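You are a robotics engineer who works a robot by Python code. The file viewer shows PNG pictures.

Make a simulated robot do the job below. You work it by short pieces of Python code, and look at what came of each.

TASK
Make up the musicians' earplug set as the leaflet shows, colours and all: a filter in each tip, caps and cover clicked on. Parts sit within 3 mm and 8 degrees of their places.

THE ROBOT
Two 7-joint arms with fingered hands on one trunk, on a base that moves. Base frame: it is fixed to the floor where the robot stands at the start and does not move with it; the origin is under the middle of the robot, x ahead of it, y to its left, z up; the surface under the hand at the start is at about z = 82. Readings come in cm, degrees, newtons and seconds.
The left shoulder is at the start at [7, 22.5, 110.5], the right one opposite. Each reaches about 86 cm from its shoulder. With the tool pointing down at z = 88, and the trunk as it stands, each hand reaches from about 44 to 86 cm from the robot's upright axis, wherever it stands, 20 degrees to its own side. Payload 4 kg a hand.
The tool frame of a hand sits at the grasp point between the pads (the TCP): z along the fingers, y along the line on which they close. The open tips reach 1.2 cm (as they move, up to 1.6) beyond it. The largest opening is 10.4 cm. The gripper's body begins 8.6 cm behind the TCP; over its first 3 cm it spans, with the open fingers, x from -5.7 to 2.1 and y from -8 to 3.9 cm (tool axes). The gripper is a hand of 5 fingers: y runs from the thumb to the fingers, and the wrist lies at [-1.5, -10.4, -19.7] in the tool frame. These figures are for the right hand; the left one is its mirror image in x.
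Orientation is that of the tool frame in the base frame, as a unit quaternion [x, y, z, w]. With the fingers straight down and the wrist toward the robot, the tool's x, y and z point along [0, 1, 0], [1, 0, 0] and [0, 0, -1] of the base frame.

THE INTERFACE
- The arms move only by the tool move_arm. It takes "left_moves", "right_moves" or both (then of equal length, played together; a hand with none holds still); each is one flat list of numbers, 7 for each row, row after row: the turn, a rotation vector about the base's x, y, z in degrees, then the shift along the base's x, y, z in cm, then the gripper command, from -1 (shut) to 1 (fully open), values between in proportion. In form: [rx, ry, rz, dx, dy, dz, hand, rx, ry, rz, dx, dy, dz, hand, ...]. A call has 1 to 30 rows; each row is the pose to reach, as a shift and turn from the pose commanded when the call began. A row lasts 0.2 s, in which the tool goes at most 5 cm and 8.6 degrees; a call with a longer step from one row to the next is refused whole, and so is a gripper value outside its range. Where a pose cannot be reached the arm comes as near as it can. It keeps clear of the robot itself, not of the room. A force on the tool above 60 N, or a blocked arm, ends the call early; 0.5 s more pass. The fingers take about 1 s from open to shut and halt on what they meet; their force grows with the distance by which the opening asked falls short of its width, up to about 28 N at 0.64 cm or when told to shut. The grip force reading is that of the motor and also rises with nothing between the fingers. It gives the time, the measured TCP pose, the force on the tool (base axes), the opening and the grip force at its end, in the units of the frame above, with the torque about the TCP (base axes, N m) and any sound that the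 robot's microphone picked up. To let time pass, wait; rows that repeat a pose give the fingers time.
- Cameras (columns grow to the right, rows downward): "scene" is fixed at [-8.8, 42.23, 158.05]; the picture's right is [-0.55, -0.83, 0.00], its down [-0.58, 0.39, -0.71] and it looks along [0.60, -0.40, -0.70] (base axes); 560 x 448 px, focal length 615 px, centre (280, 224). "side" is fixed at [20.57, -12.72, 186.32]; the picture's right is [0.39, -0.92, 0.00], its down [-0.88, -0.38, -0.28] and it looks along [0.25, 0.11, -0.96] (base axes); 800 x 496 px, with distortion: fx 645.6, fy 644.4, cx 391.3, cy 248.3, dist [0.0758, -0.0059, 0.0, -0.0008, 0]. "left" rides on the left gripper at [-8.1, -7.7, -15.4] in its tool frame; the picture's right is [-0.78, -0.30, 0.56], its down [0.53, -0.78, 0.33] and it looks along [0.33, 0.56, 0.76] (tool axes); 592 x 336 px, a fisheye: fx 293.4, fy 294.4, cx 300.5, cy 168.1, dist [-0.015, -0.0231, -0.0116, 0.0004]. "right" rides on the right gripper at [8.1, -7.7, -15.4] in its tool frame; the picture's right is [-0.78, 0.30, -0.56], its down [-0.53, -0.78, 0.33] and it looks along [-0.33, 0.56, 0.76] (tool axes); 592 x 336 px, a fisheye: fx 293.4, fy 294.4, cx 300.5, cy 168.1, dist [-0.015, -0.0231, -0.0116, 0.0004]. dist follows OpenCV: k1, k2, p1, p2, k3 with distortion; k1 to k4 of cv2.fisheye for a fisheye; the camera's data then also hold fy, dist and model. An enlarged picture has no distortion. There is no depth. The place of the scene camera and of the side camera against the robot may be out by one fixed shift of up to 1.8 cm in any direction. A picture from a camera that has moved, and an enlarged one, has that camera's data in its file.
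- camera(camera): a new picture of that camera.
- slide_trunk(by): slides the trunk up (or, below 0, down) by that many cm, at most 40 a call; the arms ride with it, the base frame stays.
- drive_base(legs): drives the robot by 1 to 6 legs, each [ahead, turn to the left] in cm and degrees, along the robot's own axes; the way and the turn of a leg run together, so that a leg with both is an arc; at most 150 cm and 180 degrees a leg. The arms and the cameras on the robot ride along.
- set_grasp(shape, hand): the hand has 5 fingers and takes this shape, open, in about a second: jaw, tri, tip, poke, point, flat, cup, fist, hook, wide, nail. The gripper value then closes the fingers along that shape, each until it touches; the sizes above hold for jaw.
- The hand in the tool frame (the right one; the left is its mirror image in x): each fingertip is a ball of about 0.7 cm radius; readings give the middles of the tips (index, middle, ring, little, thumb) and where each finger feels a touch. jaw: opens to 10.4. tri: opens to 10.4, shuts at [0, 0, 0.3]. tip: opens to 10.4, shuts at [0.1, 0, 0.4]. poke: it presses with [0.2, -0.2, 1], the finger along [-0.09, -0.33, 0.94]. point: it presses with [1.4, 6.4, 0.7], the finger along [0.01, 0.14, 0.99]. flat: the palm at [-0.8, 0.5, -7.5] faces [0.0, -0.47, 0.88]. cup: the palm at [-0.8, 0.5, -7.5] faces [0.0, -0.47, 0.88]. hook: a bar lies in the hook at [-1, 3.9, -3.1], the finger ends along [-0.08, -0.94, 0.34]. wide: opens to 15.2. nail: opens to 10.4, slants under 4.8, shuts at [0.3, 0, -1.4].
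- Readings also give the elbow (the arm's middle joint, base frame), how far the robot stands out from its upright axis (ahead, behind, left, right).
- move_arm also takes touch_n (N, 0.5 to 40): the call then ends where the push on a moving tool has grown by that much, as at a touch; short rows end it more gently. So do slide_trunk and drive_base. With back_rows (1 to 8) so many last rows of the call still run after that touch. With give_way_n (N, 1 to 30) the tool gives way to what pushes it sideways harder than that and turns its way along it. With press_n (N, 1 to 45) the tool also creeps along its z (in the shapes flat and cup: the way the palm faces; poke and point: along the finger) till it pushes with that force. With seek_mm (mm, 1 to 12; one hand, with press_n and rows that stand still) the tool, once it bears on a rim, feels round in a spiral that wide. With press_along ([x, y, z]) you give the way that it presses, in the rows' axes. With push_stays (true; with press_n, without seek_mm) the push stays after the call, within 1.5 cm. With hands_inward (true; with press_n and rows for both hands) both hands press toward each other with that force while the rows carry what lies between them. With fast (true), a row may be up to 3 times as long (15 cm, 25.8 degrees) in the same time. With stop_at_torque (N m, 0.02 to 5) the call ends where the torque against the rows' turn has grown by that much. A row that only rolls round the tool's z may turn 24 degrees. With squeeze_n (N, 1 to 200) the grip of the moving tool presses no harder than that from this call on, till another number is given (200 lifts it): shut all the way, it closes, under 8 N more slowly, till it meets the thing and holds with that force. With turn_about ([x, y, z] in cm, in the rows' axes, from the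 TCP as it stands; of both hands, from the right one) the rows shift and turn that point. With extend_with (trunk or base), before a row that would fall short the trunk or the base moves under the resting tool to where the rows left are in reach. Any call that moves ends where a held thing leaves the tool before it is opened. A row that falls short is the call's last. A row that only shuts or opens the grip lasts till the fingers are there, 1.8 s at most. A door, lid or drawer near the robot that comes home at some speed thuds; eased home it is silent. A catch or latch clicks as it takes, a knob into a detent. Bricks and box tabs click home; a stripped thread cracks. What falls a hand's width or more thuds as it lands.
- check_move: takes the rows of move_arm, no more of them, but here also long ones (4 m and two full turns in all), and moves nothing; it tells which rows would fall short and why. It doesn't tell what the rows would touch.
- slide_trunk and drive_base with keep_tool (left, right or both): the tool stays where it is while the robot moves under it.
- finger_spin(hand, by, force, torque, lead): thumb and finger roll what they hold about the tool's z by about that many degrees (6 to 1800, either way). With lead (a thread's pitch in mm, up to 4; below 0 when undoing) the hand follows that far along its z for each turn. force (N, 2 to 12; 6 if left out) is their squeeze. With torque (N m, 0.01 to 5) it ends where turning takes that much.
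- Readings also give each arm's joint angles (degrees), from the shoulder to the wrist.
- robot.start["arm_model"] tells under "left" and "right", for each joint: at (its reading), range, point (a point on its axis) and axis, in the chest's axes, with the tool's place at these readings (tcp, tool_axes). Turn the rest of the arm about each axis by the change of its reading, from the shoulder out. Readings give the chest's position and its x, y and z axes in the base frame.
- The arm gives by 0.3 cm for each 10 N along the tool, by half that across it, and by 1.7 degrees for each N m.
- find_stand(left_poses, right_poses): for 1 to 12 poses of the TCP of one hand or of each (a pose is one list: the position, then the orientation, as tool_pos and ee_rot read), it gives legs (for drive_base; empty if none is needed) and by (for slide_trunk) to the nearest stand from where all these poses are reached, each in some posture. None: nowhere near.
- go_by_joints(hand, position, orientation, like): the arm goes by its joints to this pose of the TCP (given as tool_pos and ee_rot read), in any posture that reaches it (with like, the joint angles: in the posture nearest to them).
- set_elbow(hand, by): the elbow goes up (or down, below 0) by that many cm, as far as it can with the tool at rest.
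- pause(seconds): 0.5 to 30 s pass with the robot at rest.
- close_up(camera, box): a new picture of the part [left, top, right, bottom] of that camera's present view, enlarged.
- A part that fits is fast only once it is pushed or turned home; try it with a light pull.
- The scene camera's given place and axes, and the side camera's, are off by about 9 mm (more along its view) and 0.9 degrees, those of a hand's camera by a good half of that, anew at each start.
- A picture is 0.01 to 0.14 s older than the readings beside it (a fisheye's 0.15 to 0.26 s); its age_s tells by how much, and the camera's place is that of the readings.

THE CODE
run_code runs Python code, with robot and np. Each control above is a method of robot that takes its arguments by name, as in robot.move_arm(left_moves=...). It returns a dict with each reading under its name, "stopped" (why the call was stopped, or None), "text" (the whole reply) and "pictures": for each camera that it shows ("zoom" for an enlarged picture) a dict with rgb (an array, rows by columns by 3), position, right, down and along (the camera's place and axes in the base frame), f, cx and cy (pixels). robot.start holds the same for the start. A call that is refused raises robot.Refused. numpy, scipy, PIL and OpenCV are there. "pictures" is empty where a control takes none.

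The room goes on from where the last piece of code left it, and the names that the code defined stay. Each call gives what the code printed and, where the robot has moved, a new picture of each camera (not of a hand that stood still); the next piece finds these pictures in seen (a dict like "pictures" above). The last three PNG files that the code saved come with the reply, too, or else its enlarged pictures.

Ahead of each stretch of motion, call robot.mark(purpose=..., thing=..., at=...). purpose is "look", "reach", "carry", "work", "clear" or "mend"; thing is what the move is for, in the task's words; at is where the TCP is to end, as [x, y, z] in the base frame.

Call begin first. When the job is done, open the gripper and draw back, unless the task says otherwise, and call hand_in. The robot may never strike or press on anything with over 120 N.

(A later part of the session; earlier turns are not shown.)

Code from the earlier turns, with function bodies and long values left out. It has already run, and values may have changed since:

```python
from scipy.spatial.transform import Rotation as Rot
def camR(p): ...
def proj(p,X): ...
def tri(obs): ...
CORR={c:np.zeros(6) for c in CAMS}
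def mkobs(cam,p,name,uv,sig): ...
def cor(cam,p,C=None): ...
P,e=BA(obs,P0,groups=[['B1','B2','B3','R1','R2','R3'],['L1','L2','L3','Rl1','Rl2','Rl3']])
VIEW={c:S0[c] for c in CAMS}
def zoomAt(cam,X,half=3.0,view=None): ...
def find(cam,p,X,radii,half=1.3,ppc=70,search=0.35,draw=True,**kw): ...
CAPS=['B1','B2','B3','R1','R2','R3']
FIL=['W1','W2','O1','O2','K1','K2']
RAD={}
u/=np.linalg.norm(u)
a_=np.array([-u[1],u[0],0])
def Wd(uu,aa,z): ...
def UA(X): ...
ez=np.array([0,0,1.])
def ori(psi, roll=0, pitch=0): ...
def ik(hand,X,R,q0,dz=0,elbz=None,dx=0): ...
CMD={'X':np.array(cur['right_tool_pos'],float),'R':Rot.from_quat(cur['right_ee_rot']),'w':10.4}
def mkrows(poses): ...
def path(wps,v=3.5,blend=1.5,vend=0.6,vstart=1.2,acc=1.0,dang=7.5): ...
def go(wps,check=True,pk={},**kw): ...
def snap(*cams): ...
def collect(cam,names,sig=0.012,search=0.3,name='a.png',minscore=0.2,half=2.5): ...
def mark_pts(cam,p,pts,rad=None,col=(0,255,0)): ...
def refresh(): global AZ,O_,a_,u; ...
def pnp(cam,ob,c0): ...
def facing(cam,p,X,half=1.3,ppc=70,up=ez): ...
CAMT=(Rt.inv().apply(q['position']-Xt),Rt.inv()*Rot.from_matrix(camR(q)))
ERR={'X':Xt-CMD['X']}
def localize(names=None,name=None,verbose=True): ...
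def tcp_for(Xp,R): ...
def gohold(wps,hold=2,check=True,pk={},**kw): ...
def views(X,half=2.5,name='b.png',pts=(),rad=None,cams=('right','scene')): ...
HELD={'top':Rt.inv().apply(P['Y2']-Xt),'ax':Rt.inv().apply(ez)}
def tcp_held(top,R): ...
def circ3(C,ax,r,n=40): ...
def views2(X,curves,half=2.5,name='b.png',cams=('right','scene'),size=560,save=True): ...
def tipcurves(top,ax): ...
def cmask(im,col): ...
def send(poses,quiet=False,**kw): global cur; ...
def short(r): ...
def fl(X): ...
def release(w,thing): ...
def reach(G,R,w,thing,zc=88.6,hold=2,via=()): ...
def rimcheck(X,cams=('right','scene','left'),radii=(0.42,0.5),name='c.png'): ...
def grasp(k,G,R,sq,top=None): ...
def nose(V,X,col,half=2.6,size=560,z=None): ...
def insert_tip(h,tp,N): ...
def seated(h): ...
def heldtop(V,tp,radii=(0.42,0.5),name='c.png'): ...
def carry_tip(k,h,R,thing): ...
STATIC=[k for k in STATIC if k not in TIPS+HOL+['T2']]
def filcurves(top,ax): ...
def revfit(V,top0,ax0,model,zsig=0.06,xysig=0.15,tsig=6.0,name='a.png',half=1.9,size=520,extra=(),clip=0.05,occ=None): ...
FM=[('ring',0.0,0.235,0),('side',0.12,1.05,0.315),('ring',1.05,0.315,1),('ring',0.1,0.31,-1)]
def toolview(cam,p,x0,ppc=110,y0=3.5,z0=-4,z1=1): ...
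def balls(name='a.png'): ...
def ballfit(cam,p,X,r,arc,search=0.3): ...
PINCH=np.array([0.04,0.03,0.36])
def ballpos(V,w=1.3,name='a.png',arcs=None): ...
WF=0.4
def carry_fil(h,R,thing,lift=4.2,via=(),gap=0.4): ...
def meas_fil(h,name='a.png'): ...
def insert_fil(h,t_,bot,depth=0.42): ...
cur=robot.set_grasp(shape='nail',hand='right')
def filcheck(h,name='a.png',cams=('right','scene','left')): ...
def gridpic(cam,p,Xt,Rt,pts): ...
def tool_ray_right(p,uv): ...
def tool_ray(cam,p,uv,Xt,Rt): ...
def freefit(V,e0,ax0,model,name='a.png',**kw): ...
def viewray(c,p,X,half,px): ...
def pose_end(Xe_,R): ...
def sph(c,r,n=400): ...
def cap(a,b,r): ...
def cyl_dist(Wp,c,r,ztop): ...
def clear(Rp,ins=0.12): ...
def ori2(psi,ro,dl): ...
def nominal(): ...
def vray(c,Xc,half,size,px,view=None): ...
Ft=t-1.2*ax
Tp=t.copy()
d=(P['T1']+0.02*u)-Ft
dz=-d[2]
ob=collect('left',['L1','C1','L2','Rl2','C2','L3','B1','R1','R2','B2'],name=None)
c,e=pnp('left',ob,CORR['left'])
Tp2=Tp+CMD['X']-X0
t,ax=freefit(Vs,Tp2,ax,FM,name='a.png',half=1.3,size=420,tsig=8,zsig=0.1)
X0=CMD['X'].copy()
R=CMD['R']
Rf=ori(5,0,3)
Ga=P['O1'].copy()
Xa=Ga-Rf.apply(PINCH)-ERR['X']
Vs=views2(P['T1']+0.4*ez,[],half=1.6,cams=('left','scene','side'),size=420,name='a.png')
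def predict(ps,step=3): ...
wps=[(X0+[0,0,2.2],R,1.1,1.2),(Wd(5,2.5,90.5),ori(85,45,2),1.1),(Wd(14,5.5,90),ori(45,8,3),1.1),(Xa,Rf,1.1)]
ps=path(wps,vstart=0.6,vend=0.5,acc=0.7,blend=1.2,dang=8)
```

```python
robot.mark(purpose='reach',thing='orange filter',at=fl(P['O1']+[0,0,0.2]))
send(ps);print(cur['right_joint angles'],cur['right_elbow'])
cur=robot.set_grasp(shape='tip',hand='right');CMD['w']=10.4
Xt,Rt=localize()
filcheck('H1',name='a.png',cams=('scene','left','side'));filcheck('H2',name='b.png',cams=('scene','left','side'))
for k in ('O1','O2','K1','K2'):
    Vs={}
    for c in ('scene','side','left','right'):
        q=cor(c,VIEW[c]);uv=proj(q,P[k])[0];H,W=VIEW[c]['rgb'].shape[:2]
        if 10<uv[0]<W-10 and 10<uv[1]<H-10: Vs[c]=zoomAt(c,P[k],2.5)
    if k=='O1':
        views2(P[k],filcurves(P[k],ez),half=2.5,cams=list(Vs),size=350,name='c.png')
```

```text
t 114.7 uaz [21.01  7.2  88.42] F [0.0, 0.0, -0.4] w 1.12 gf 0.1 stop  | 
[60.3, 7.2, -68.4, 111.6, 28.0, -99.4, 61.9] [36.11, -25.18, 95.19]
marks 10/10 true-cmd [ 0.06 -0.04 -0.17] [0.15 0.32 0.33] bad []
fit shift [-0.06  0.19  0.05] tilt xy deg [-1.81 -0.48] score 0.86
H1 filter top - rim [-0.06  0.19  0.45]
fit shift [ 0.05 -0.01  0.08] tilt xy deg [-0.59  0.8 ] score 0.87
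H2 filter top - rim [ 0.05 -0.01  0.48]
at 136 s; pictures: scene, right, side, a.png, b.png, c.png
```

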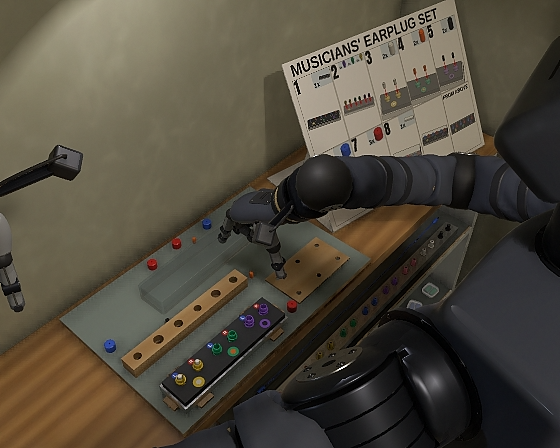

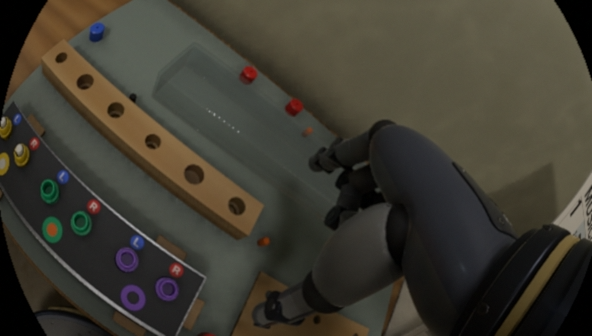

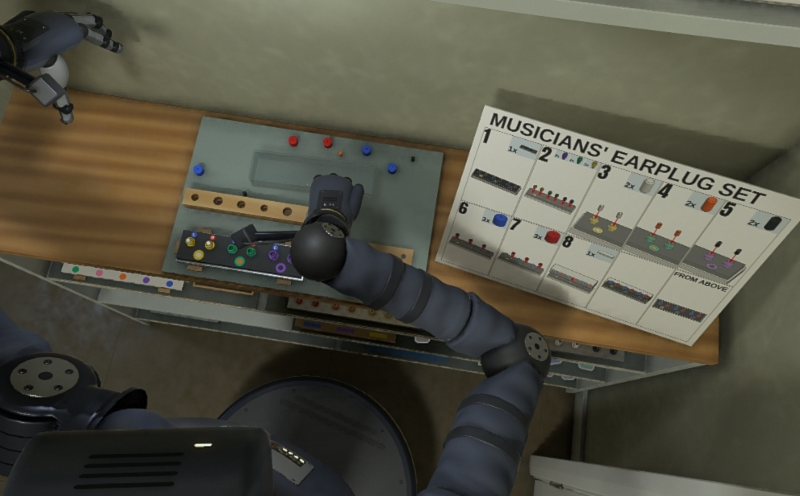

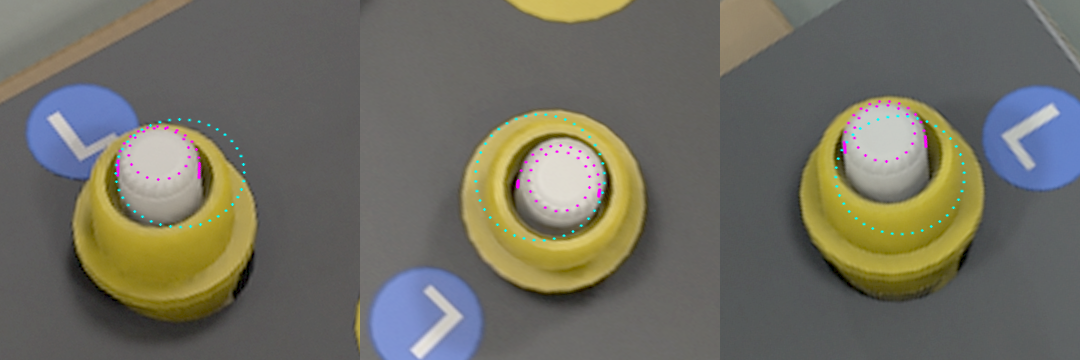

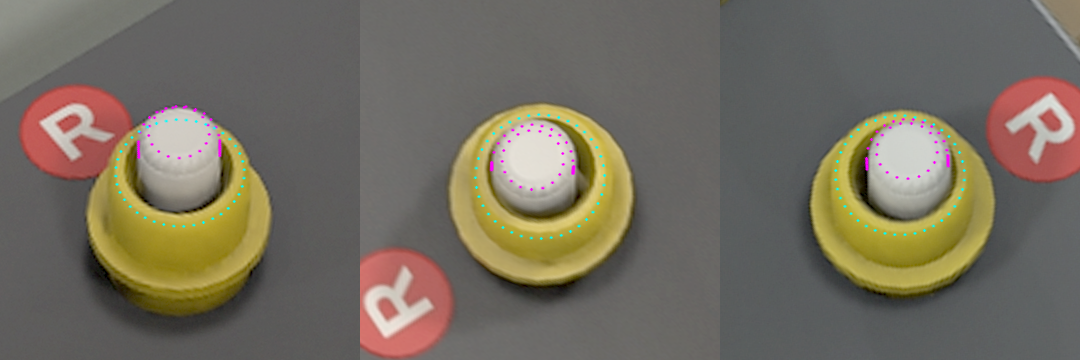

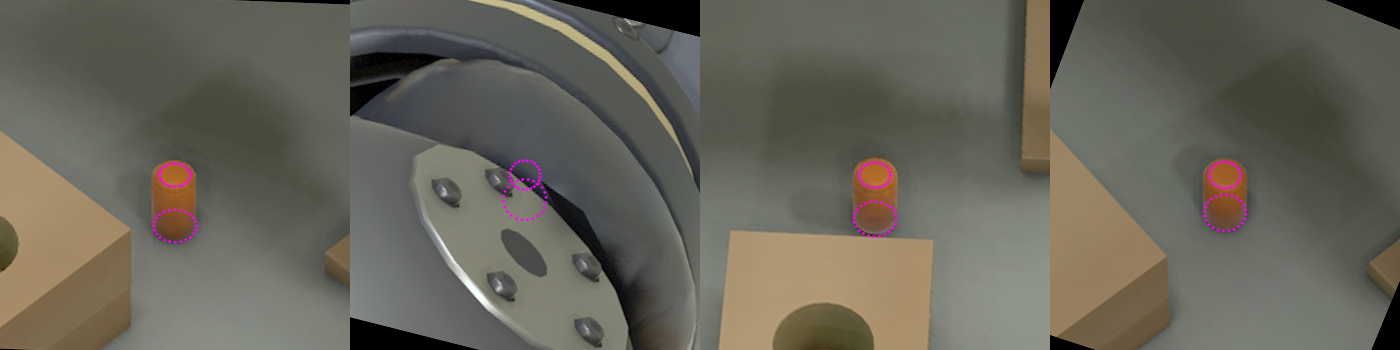

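```python
def collect2(cam,names,sig=0.012,search=0.4,minscore=0.225,span=5.5):
    """as collect, but several marks share one enlarged picture"""
    q=cor(cam,VIEW[cam]);H,W=VIEW[cam]['rgb'].shape[:2];vis=[]
    for k in names:
        uv=proj(q,P[k])[0]
        if 15<uv[0]<W-15 and 15<uv[1]<H-15 and (P[k]-q['position'])@q['along']>0: vis.append(k)
    out=[]
    while vis:
        k0=vis[0];grp=[k for k in vis if np.linalg.norm(P[k]-P[k0])<2*span-2.5][:6];C=np.mean([P[k] for k in grp],0)
        p=zoomAt(cam,C,max(2.5,max(np.linalg.norm(P[k]-C) for k in grp)+1.6))
        for k in grp:
            vis.remove(k);uv=proj(cor(cam,p),P[k])[0];h,w=p['rgb'].shape[:2];m=p['f']*1.0/np.linalg.norm(P[k]-p['position'])
            if not(m<uv[0]<w-m and m<uv[1]<h-m): continue
            Xw,uv,s,v=find(cam,p,P[k],RAD[k],half=1.3,ppc=60,search=search)
            if s>minscore: out.append(mkobs(cam,p,k,uv,sig/np.linalg.norm(Xw-p['position'])))
    return out
def localize(names=None,verbose=True):
    snap('right')
    p=VIEW['right'];Rn=camR(p)
    Xg=CMD['X']+ERR['X']+CMD['R'].apply(CAMT[0]);Rg=(CMD['R']*CAMT[1]).as_matrix()
    c0=np.r_[Rn.T@(Xg-p['position']),Rot.from_matrix(Rn.T@Rg).as_rotvec()];CORR['right']=c0
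    ob=collect2('right',names or STATIC)
    if len(ob)<2: print('few marks',len(ob)); ERR['T']=(CMD['X']+ERR['X'],CMD['R']); return ERR['T']
    c,e=pnp('right',ob,c0); good=[o for o,x in zip(ob,e) if x<0.03]
    if len(good)>=2: c,e2=pnp('right',good,c0)
    CORR['right']=c;q=cor('right',p)
    Rt=Rot.from_matrix(camR(q))*CAMT[1].inv();Xt=q['position']-Rt.apply(CAMT[0])
    if verbose: print('marks %d/%d'%(len(good),len(ob)),'true-cmd',Xt-CMD['X'],np.degrees((Rt*CMD['R'].inv()).as_rotvec()),[(o['name'],round(float(x),2)) for o,x in zip(ob,e) if x>=0.03])
    ERR['X']=Xt-CMD['X'];ERR['T']=(Xt,Rt)
    return Xt,Rt
STATIC=['L1','Rl1','C1','L2','Rl2','C2','L3','Rl3','C3','R3','D1','D4','D2','D5','R1','R2','B2','B3']
def centre(G,R,w,tol=0.06,n=2):
    for i in range(n+1):
        Xt,Rt=localize();e=Rt.inv().apply(Xt+Rt.apply(PINCH)-G);print('pinch - target',e)
        if (abs(e[0])<tol and abs(e[1])<tol+0.04 and abs(e[2])<tol) or i==n: return e
        send([(tcp_for(G,R),R,w)]*3)
ERR['X']=np.array([0.08,-0.08,0.0])
G=P['O1'].copy();G[2]=84.08
Xg=tcp_for(G,Rf);X0=CMD['X'].copy()
ps=[(X0+(Xg+[0,0,2.2]-X0)*s,Rf,1.3) for s in np.linspace(0.12,1,8)]+[(Xg+[0,0,z],Rf,1.3) for z in (1.9,1.5,1.1,0.7,0.35,0.1,0,0,0,0)]
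send(ps)
e=centre(G,Rf,1.3)
V=balls('a.png')
```

```text
t 141.5 uaz [21.14  7.1  84.31] F [-0.3, -0.5, 2.2] w 1.09 gf 0.0 stop  | right_mean force: [-0.59, -0.1, 2.75] / right_touch: [-, -, -, -, [0.26, -1.86, 1.2]]
marks 7/7 true-cmd [ 0.06 -0.09 -0.06] [0.01 0.28 0.32] []
pinch - target [ 0.   -0.02  0.06]
at 142 s; pictures: scene, right, side, a.png
```

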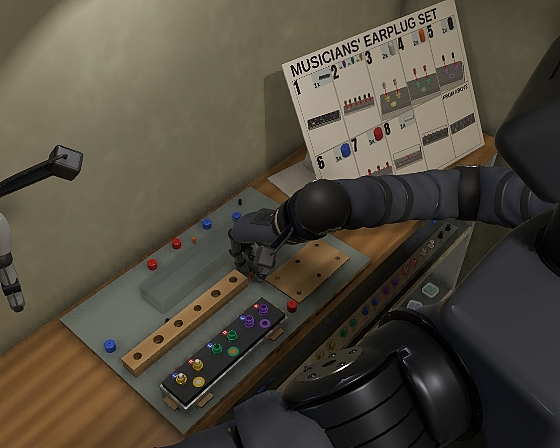

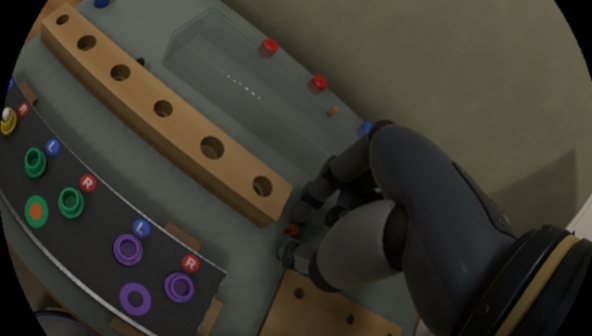

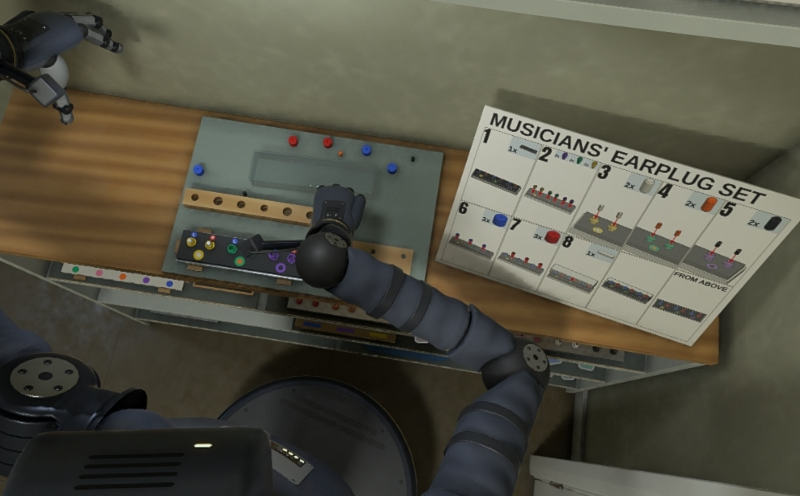

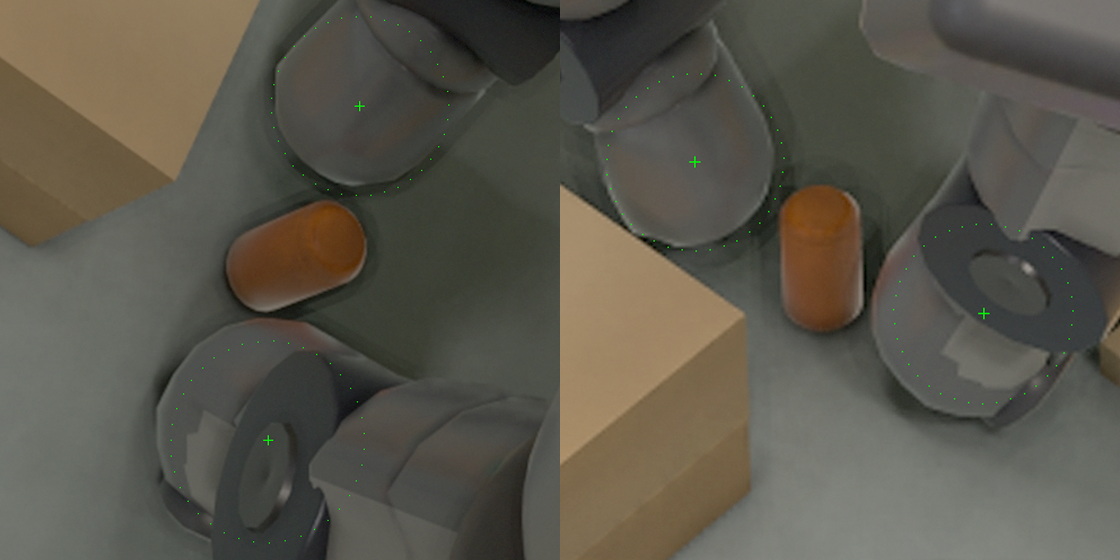

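```python
Rf=ori(5,0,2)
Xg=CMD['X']+[0,0,0.13]
send([(Xg,Rf,1.3)]*3)
Xt,Rt=localize();e=Rt.inv().apply(Xt+Rt.apply(PINCH)-G);print('pinch - target',e)
def pinch_fil(k,R,cams=('right','scene'),sq=2):
    Xg=CMD['X'].copy()
    send([(Xg,R,WF),(Xg,R,WF)],squeeze_n=sq)
    Xt,Rt=localize();V={c:zoomAt(c,P[k]-0.5*ez,2.4) for c in cams}
    t_,ax=revfit(V,P[k].copy(),ez.copy(),FM,name='b.png')
    HELD['top']=Rt.inv().apply(t_-Xt);HELD['ax']=Rt.inv().apply(ax);print('held',HELD['top'])
    tc=cur.get('right_touch');return tc
if 'right_touch' not in cur['text'] and abs(e[0])<0.07 and abs(e[1])<0.12 and -0.07<e[2]<0.08:
    print(pinch_fil('O1',Rf))
```

```text
t 142.3 uaz [21.12  7.1  84.36] F [-0.5, -1.0, -0.1] w 1.09 gf 0.0 stop  | right_mean force: [0.3, -0.11, 0.21]
marks 7/7 true-cmd [ 0.05 -0.08 -0.19] [0.18 0.23 0.32] []
pinch - target [ 0.01 -0.04  0.06]
t 143.8 uaz [20.95  7.06 84.36] F [-0.2, 0.3, -0.6] w 0.8 gf 2.3 stop  | right_mean force: [0.26, 0.06, 0.0] / right_touch: [[-0.07, 0.33, 0.26], -, -, -, [0.06, -0.3, 0.32]]
marks 7/7 true-cmd [ 0.06 -0.06 -0.13] [0.19 0.08 0.32] []
fit shift [ 0.   -0.04  0.03] tilt xy deg [ 1.91 -2.77] score 0.64
held [-0.02  0.04  0.2 ]
[[-0.07, 0.33, 0.26], None, None, None, [0.06, -0.3, 0.32]]
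at 144 s; pictures: scene, side, b.png
```

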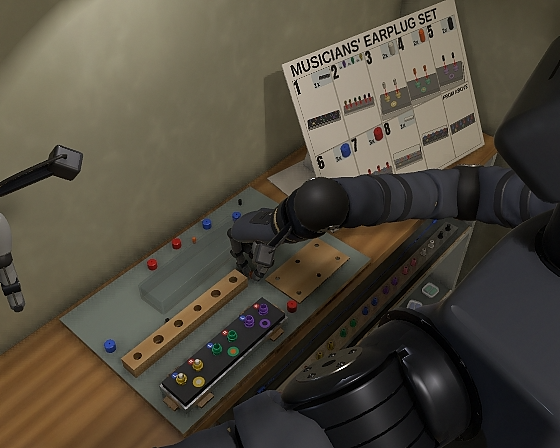

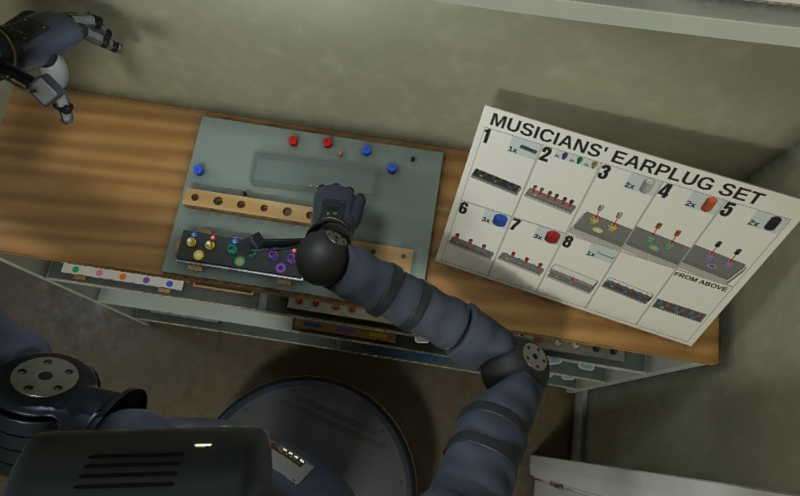

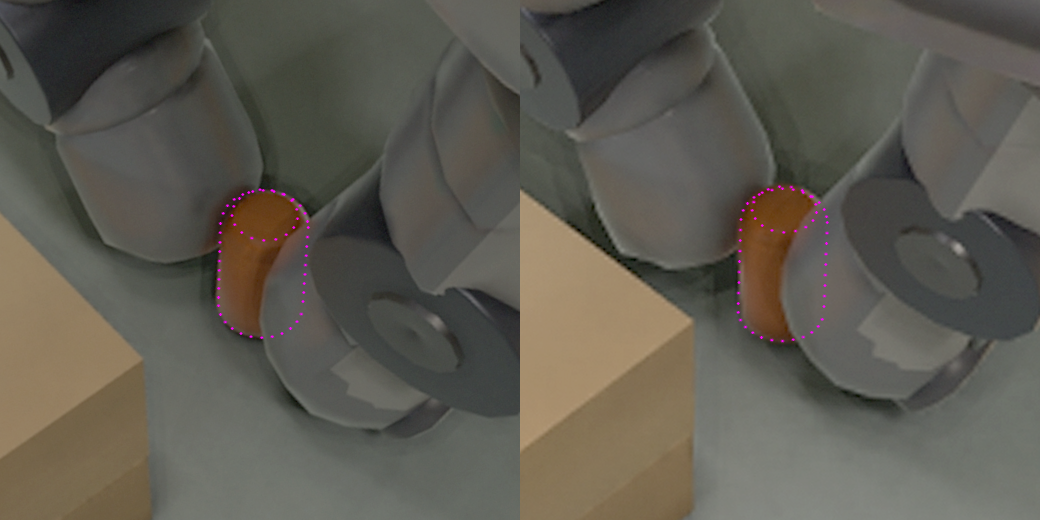

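```python
def relocate_left():
    snap('left');ob=collect2('left',['L1','C1','L2','Rl2','C2','L3','B1','R1','R2','B2'])
    if len(ob)>=3: CORR['left'],e=pnp('left',ob,CORR['left'])
def seated(h,cams=('scene','left','side','right'),name='c.png'):
    X,e=rimcheck(P[h]+1.13*ez,cams=cams,name=name);print(h,'rim',None if X is None else X-P[h],e if e is None else np.round(e,3))
    if X is not None and max(e)<0.06: P['T'+h[1]]=X
snap('scene','side');relocate_left()
seated('H4',('scene','left'))
Rp=ori(60,0,2)
t_,bot=carry_fil('H4',Rp,'orange filter')
```

```text
H4 rim [-0.03 -0.05  1.17] [0.01 0.01]
t 147.0 uaz [ 9.59  0.04 87.84] F [0.1, 0.2, 0.4] w 0.54 gf 2.4 stop  | right_mean force: [-0.03, 0.0, -0.27] / right_touch: [[0.09, 0.21, 0.31], -, -, -, [0.14, -0.4, 0.27]]
marks 6/6 true-cmd [ 0.14 -0.08 -0.25] [-0.05  0.    0.19] []
fit shift [ 0.01 -0.02 -0.02] tilt xy deg [3.05 1.79] score 0.73
bottom - rim [ 0.02 -0.07  0.26] top - rim [ 0.09 -0.03  1.45]
at 147 s; pictures: scene, right, side, c.png, a.png
```

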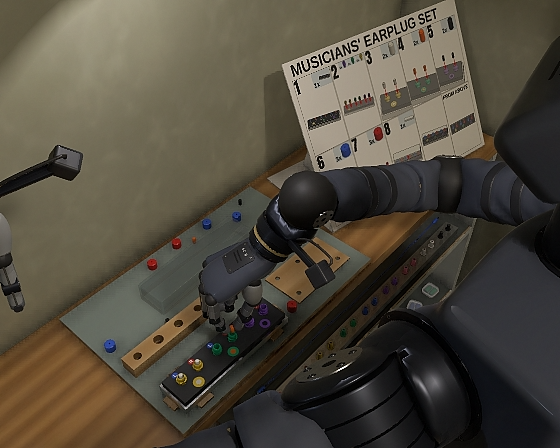

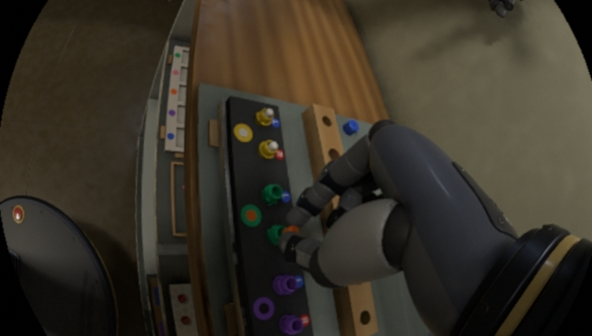

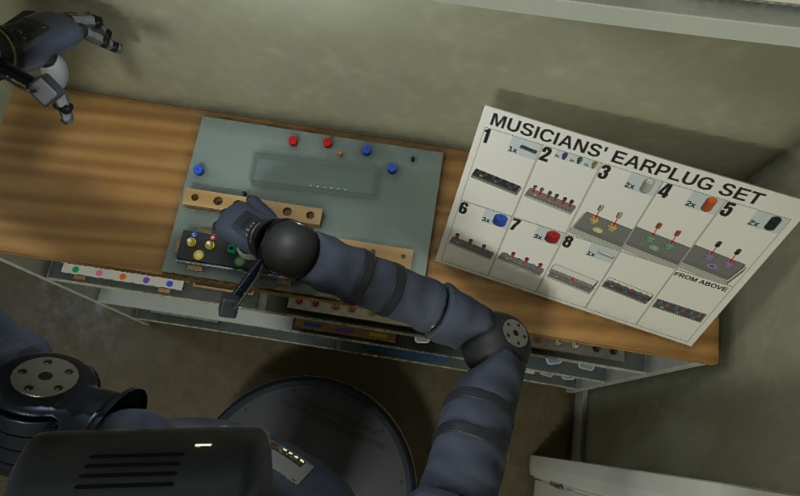

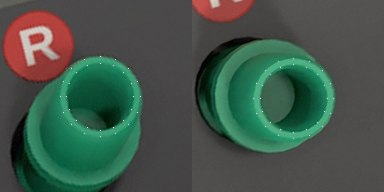

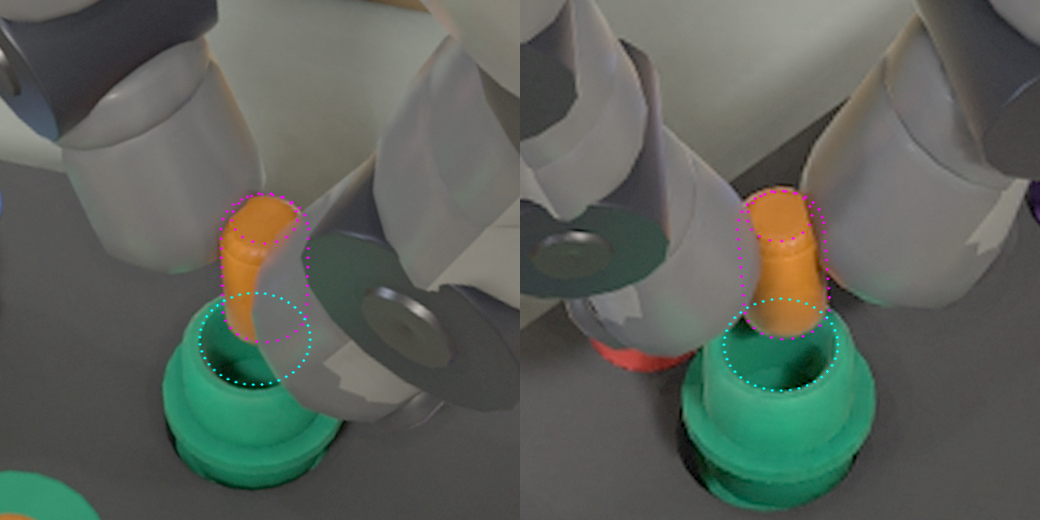

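```python
t_,bot=insert_fil('H4',t_,bot,0.4)
LF=np.array([Wd(38.78,3.92,82.8)+s*(Wd(80.2,-2.9,82.8)-Wd(38.78,3.92,82.8))+t*(Wd(41.16,18.67,108.5)-Wd(38.78,3.92,82.8)) for s in np.linspace(0,0.6,50) for t in np.linspace(0,1,50)])
HB=[([0.03,1.35,0.45],0.67),([0,2.35,-0.8],0.9),([0,3.2,-3.0],0.95),([0.4,2.9,-7.5],1.2),([-1,3.1,-3.3],0.9),([-2.7,2.8,-4.1],0.9),([-4.2,2.1,-5.2],0.85),([-1.2,2.9,-8],1.1),([-3,2.7,-8.4],1.1),([-4.7,2.0,-9],1.1),([-4.7,-1,-11],1.1),
    ([0,-1.4,0.3],0.76),([0,-2.6,-1.7],1.0),([0,-3.3,-3.2],0.8),([0,-3.9,-4.6],1.15),([0.3,-3.5,-6.5],1.9),([8.5,-8.4,-16.4],2.0),([-1.5,-10.4,-19.7],5.5)]
def boxd(Wp,lo,hi):
    U=np.array([UA(w) for w in Wp]);d=np.maximum(lo-U,U-hi);return np.linalg.norm(np.maximum(d,0),axis=1)+np.minimum(d.max(1),0)
def coverd(Wp):
    U=np.array([UA(w) for w in Wp]);U[:,1]-=(U[:,0]-6.5)*0.037
    d=np.maximum(np.array([6.45,11.85,80])-U,U-np.array([26.9,17.15,86.8]));return np.linalg.norm(np.maximum(d,0),axis=1)+np.minimum(d.max(1),0)
def room(k,psi,ro,pi,zp,open_=0.0,elbs=(96,104,112),skip=()):
    R=ori(psi,ro,pi);G=P[k].copy();G[2]=zp;X=G-R.apply(PINCH)
    C=np.array([h[0] for h in HB],float);r=np.array([h[1] for h in HB])
    C[[0,1,2],1]+=open_*np.array([1,0.85,0.5]);C[[11,12,13],1]-=open_*np.array([1,0.75,0.5])
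    Wp=X+R.apply(C);U=np.array([UA(w) for w in Wp])
    wall=24.75-U[:,1]-r;cov=coverd(Wp)-r;rack=boxd(Wp,np.array([-3.1,6.27,80]),np.array([19.35,9.07,85.15]))-r
    oth=min([(np.min(np.hypot(np.maximum(np.hypot(*(Wp[:,:2]-P[o][:2]).T)-(0.78 if o in CAPS else 0.31),0),np.maximum(Wp[:,2]-P[o][2],0))-r),o) for o in CAPS+FIL if o!=k and o not in skip])
    lf=np.min(np.linalg.norm(Wp[:,None]-LF[None],axis=2).min(1)-r);s=''
    for ezz in elbs:
        q,e,pts=ik('right',X,R,np.array([80,5,-85,80,80,-55,0.]),0,ezz)
        seg=pts[3]+np.linspace(0,1,20)[:,None]*(pts[5]-pts[3]);s+=' | elb%d fore %.1f e%.1f'%(ezz,np.linalg.norm(seg[:,None]-LF[None],axis=2).min()-5.3,e)
    print(k,psi,ro,pi,'wall %.2f(%d) cover %.2f(%d) rack %.2f(%d) other %.2f %s leaf %.1f'%(wall.min(),wall.argmin(),cov.min(),cov.argmin(),rack.min(),rack.argmin(),oth[0],oth[1],lf),s)
GONE=['W1','W2','O1']
for a in ((90,9,2),(84,9,2),(80,8,2),(85,12,2)): room('O2',*a,84.08,skip=GONE)
for a in ((90,0,2),(90,-4,2),(88,-2,2)): room('K1',*a,84.08,skip=GONE,elbs=(104,))
for a in ((0,0,2),(0,0,6),(-15,0,4),(15,8,4),(30,20,3),(40,22,3)): room('K2',*a,84.08,skip=GONE)
```

```text
t 148.8 uaz [ 9.56 -0.09 87.32] F [0.2, -0.5, 0.0] w 0.54 gf 2.0 stop  | right_mean force: [-0.07, 0.02, 0.13] / right_touch: [[0.14, 0.25, 0.29], -, -, -, [0.01, -0.47, 0.25]]
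marks 6/6 true-cmd [ 0.09 -0.1  -0.14] [0.03 0.03 0.18] []
fit shift [ 0.01  0.   -0.01] tilt xy deg [2.53 1.23] score 0.73
bottom - rim [-0.04 -0.02 -0.3 ] top - rim [0.01 0.   0.9 ]
O2 90 9 2 wall 0.72(9) cover 0.69(12) rack 9.47(2) other 0.56 R2 leaf 4.1  | elb96 fore 1.3 e0.0 | elb104 fore 0.6 e0.0 | elb112 fore 1.4 e0.0
O2 84 9 2 wall 0.57(9) cover 0.41(12) rack 9.55(15) other 0.40 R2 leaf 4.1  | elb96 fore 1.4 e0.0 | elb104 fore 1.1 e0.0 | elb112 fore 1.8 e0.0
O2 80 8 2 wall 0.32(9) cover 0.26(12) rack 9.41(15) other 0.30 R2 leaf 4.2  | elb96 fore 1.6 e0.0 | elb104 fore 1.3 e0.0 | elb112 fore 2.0 e0.0
O2 85 12 2 wall 1.05(6) cover 0.36(12) rack 9.29(15) other 0.46 R2 leaf 4.1  | elb96 fore 1.5 e0.0 | elb104 fore 1.4 e0.0 | elb112 fore 2.0 e0.0
K1 90 0 2 wall 7.66(17) cover 0.84(12) rack 0.13(1) other 5.16 B1 leaf 18.2  | elb104 fore 10.1 e0.0
K1 90 -4 2 wall 6.29(17) cover 0.70(12) rack 0.22(1) other 5.11 B1 leaf 18.1  | elb104 fore 10.0 e0.0
K1 88 -2 2 wall 7.37(17) cover 0.87(12) rack 0.21(11) other 5.12 B1 leaf 18.1  | elb104 fore 10.0 e0.0
K2 0 0 2 wall -0.01(2) cover 4.59(12) rack 14.21(15) other 1.80 B3 leaf 3.0  | elb96 fore 2.9 e0.0 | elb104 fore 3.0 e0.0 | elb112 fore 3.1 e0.0
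K2 0 0 6 wall 0.24(2) cover 4.57(15) rack 13.51(16) other 1.80 B3 leaf 3.4  | elb96 fore 3.4 e0.0 | elb104 fore 3.5 e0.0 | elb112 fore 3.6 e0.0
K2 -15 0 4 wall 0.22(2) cover 3.74(14) rack 13.34(15) other 1.43 B3 leaf 5.7  | elb96 fore 4.7 e0.0 | elb104 fore 4.8 e0.0 | elb112 fore 5.3 e0.0
K2 15 8 4 wall 0.18(5) cover 4.73(15) rack 12.72(16) other 2.18 B3 leaf 2.9  | elb96 fore 2.9 e0.0 | elb104 fore 2.9 e0.0 | elb112 fore 3.1 e0.0
K2 30 20 3 wall 0.39(5) cover 4.43(15) rack 10.86(16) other 2.54 B3 leaf 3.7  | elb96 fore 3.6 e0.0 | elb104 fore 3.7 e0.0 | elb112 fore 3.8 e0.0
K2 40 22 3 wall 0.61(6) cover 4.07(2) rack 11.82(16) other 2.43 B3 leaf 2.5  | elb96 fore 2.7 e0.0 | elb104 fore 2.7 e0.0 | elb112 fore 2.7 e0.0
at 149 s; pictures: scene, right, side, a.png
```

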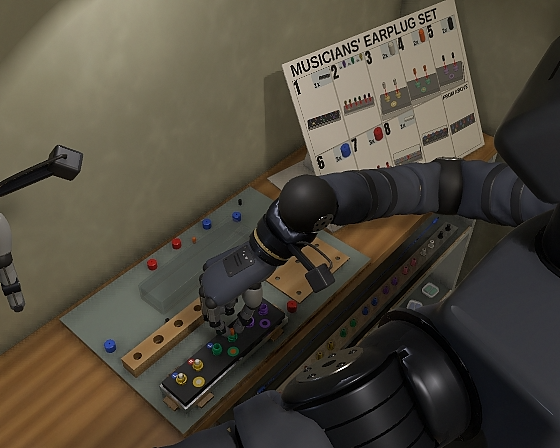

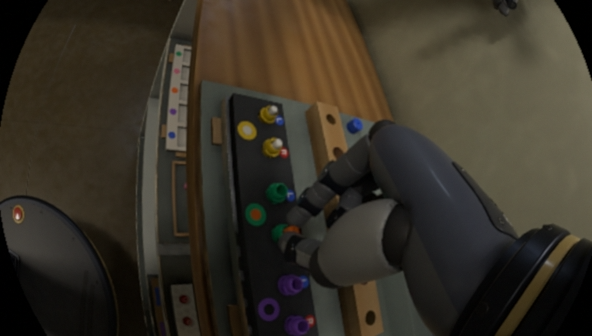

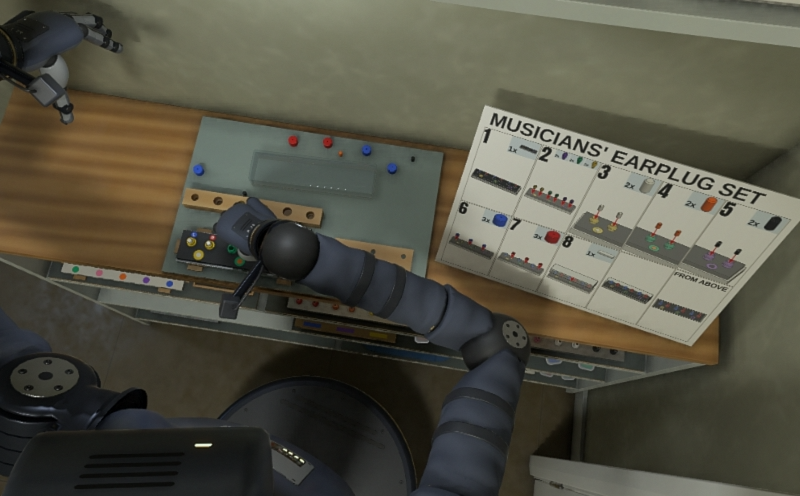

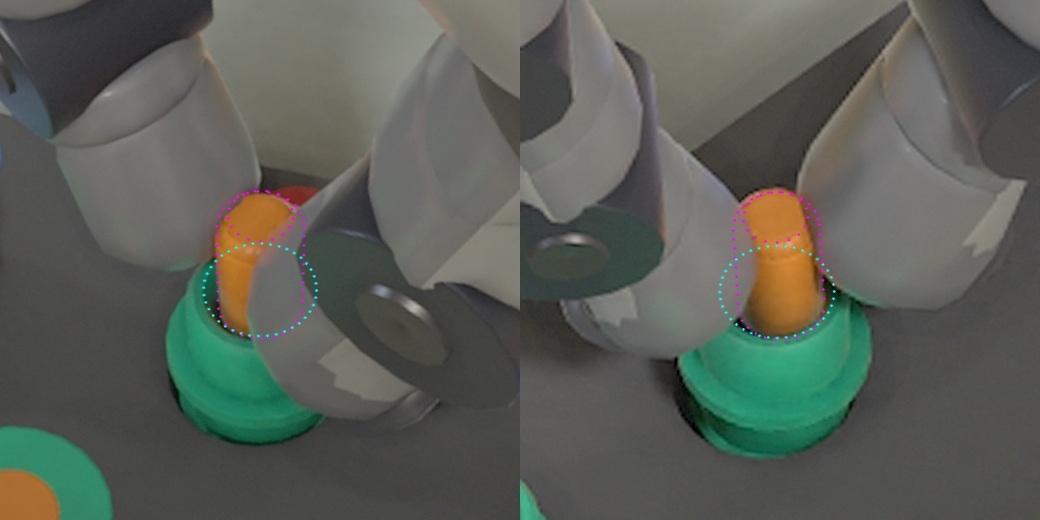

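```python
release(1.3,'orange filter')
Rf=ori(86,11,2)
G=P['O2'].copy();G[2]=84.1
Xg=tcp_for(G,Rf);ov=Xg+[0,0,4.7]-0.3*a_
robot.mark(purpose='reach',thing='orange filter',at=fl(Xg))
gohold([(CMD['X']+[0,0,2.0],CMD['R'],1.3,1.5),(ov-3*a_-1.2*u+[0,0,0.3],Rf,1.3),(ov,Rf,1.3,1.2),(Xg+[0,0,3.2],Rf,1.3,0.8)],hold=3,pk=dict(vstart=0.6,vend=0.3,acc=0.6,blend=1.0))
print(cur['right_joint angles'],cur['right_elbow'])
Xt,Rt=localize();snap('scene','side');relocate_left()
print('pinch - target',UA(Xt+Rt.apply(PINCH))-UA(G))
filcheck('H4',name='a.png',cams=('scene','left'))
V=views2(Xt+Rt.apply([-2,1,-3]),[],half=8,cams=('left','scene'),name='b.png')
```

```text
t 153.9 uaz [20.22 19.61 87.59] F [-0.3, 0.8, 0.8] w 1.41 gf 0.1 stop  | right_mean force: [-0.12, -0.06, -0.3]
[70.5, 1.9, -62.6, 63.4, 82.6, -69.7, -52.6] [38.66, -21.81, 100.7]
marks 4/4 true-cmd [ 0.02 -0.19 -0.12] [-0.16  0.09 -0.13] []
pinch - target [ 0.06 -0.09  3.22]
fit shift [-0.04 -0.04  0.04] tilt xy deg [-3.92 -2.36] score 0.94
H4 filter top - rim [-0.04 -0.04  0.44]
at 154 s; pictures: scene, right, side, a.png, b.png
```

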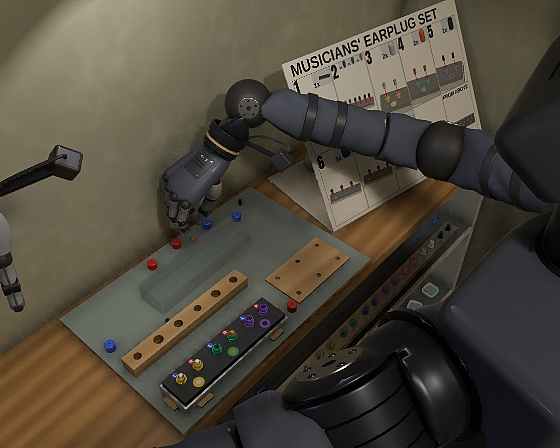

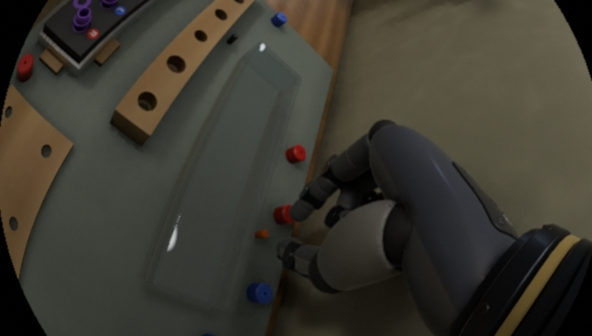

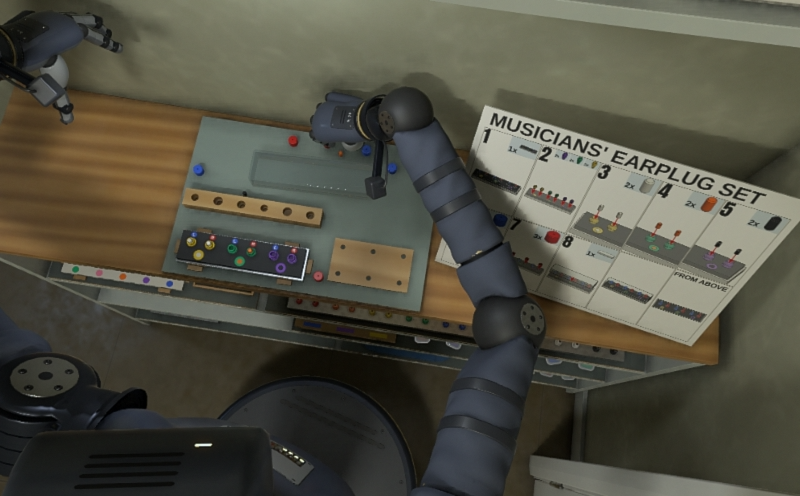

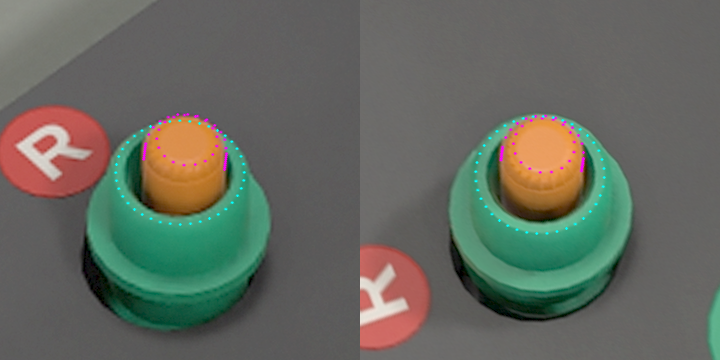

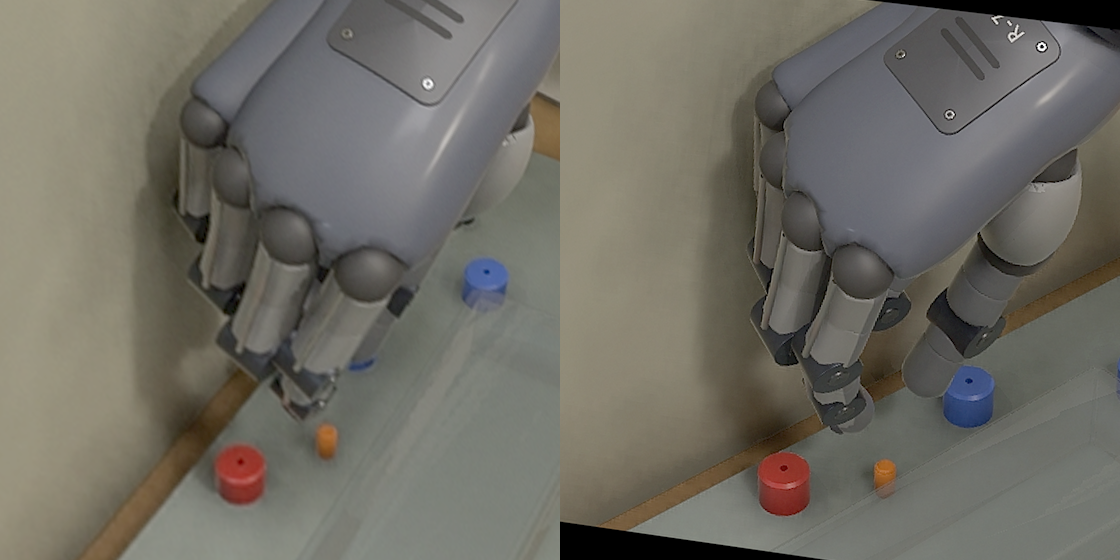

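```python
Xc=Xt+Rt.apply([-2,1,-3])
for nm,a,b in (('little',(204,120),(215,102)),('ring',(232,175),(220,160)),('middle',(290,235),(245,220)),('index',(368,272),(302,270)),('lPIP',(190,215),(205,262)),('rPIP',(215,285),(217,330))):
    X,e=tri([vray('left',Xc,8,560,a),vray('scene',Xc,8,560,b)]);print(nm,Rt.inv().apply(X-Xt),np.round(e,2))
Vs={c:zoomAt(c,P['O2'],2.4) for c in ('right','scene','left')}
t,ax=revfit(Vs,P['O2'].copy(),ez.copy(),FM,name=None,tsig=1);print(t-P['O2']);P['O2'][:2]=t[:2]
G=P['O2'].copy();G[2]=84.12
Xg=tcp_for(G,Rf)
gohold([(Xg+[0,0,1.0],Rf,1.3),(Xg,Rf,1.3)],hold=3,pk=dict(vstart=0.4,vend=0.2,acc=0.3,v=0.5),touch_n=3)
G[2]=84.08
e=centre(G,Rf,1.3,n=1)
V=balls('a.png')
```

```text
little [-4.7   2.27 -8.43] [0.01 0.01]
ring [-3.17  2.97 -7.99] [0.05 0.05]
middle [-0.91  3.6  -8.1 ] [0.01 0.01]
index [ 1.14  3.02 -7.89] [0.01 0.01]
lPIP [-4.83  1.45 -2.45] [0.95 0.95]
rPIP [-3.71  1.35 -0.25] [0.83 0.83]
fit shift [0.01 0.01 0.02] tilt xy deg [-0.16 -0.18] score 0.81
[0.01 0.01 0.02]
t 156.2 uaz [20.21 19.74 84.32] F [0.2, 0.5, 0.5] w 1.41 gf 0.1 stop  | right_mean force: [0.38, -0.36, 0.14]
marks 4/4 true-cmd [ 0.06 -0.22 -0.17] [-0.16  0.13 -0.14] []
pinch - target [-0.03 -0.04  0.01]
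at 156 s; pictures: scene, right, side, a.png
```

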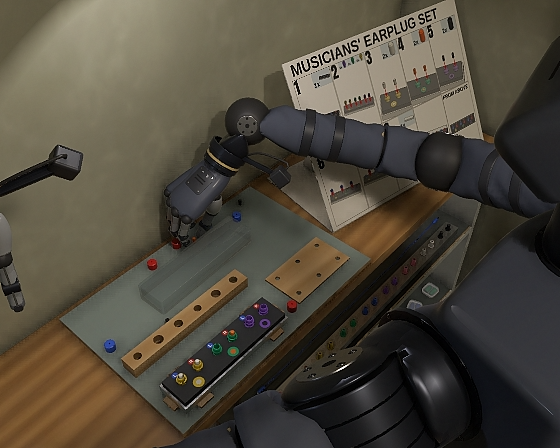

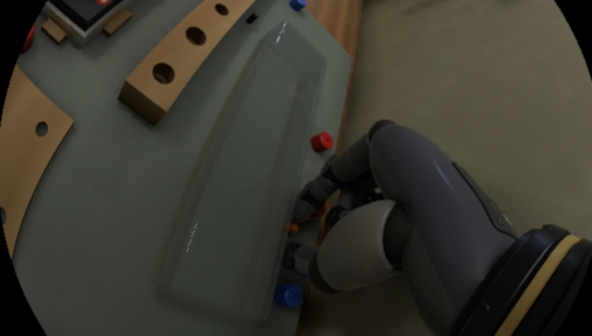

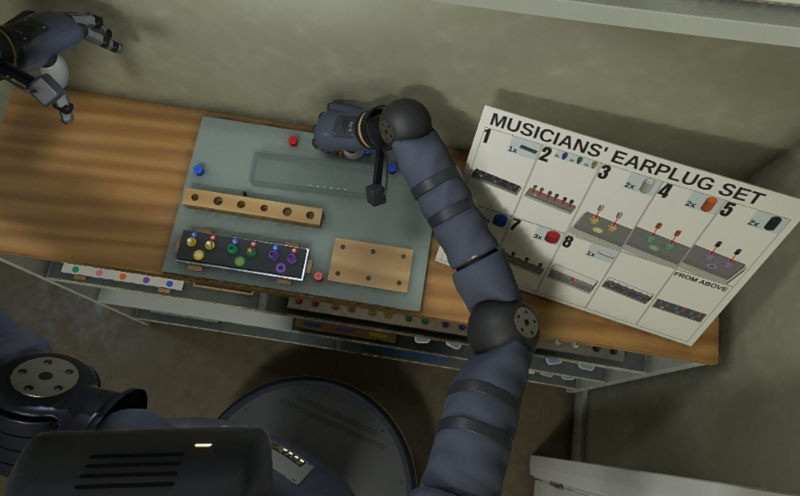

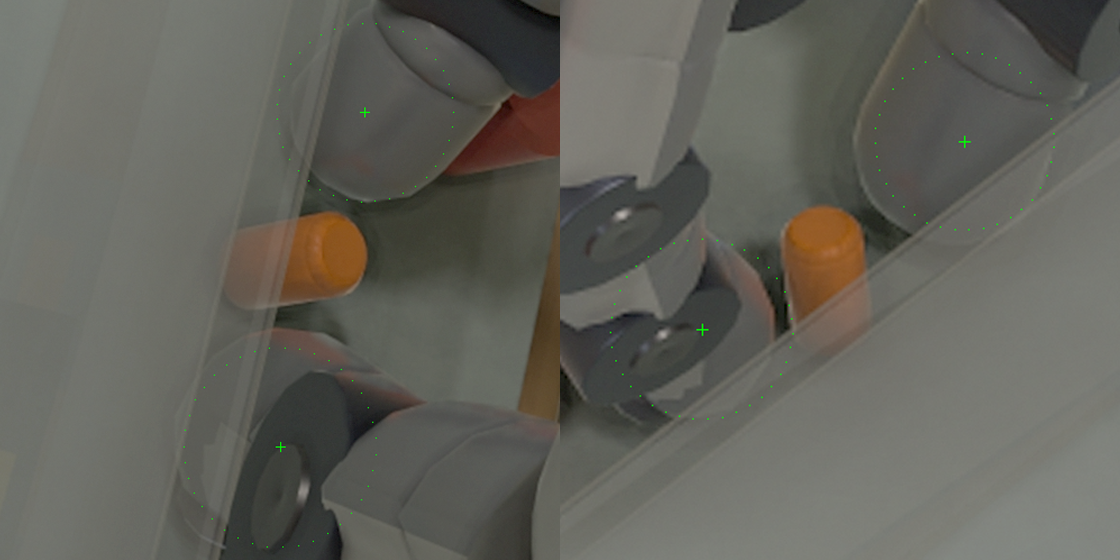

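```python
def pinch_fil(k,R,e,cams=('right','scene'),sq=2):
    Xg=CMD['X']-R.apply([e[0],e[1],0])
    send([(Xg,R,CMD['w']),(Xg,R,WF),(Xg,R,WF)],squeeze_n=sq)
    Xt,Rt=localize();V={c:zoomAt(c,P[k]-0.5*ez,2.4) for c in cams}
    t_,ax=revfit(V,P[k].copy(),ez.copy(),FM,name='b.png')
    HELD['top']=Rt.inv().apply(t_-Xt);HELD['ax']=Rt.inv().apply(ax);print('held',HELD['top'])
    tc=cur.get('right_touch')
    return bool(tc and tc[0] is not None and tc[4] is not None and np.linalg.norm(t_-P[k])<0.2 and cur['right_grip_width']>0.2)
seated('H3',('scene','left','side'))
if pinch_fil('O2',Rf,e):
    Rp=ori(60,11,2)
    t_,bot=carry_fil('H3',Rp,'orange filter',lift=5.0,via=[(Wd(14,10,89.6),ori(72,11,2),WF)])
```

```text
H3 rim [-0.03 -0.01  1.18] [0.02 0.01 0.01]
t 157.5 uaz [20.2  19.75 84.35] F [0.4, 0.3, 0.0] w 0.59 gf 1.7 stop  | right_mean force: [-0.03, -0.3, -0.14] / right_touch: [[0.32, 0.2, 0.33], -, -, -, [0.31, -0.31, 0.3]]
marks 4/4 true-cmd [ 0.11 -0.19 -0.15] [-0.17  0.09 -0.14] []
fit shift [-0.35 -0.09  0.09] tilt xy deg [-7.98  1.5 ] score 0.65
held [ 0.41 -0.01  0.07]
at 157 s; pictures: scene, right, side, c.png, b.png
```

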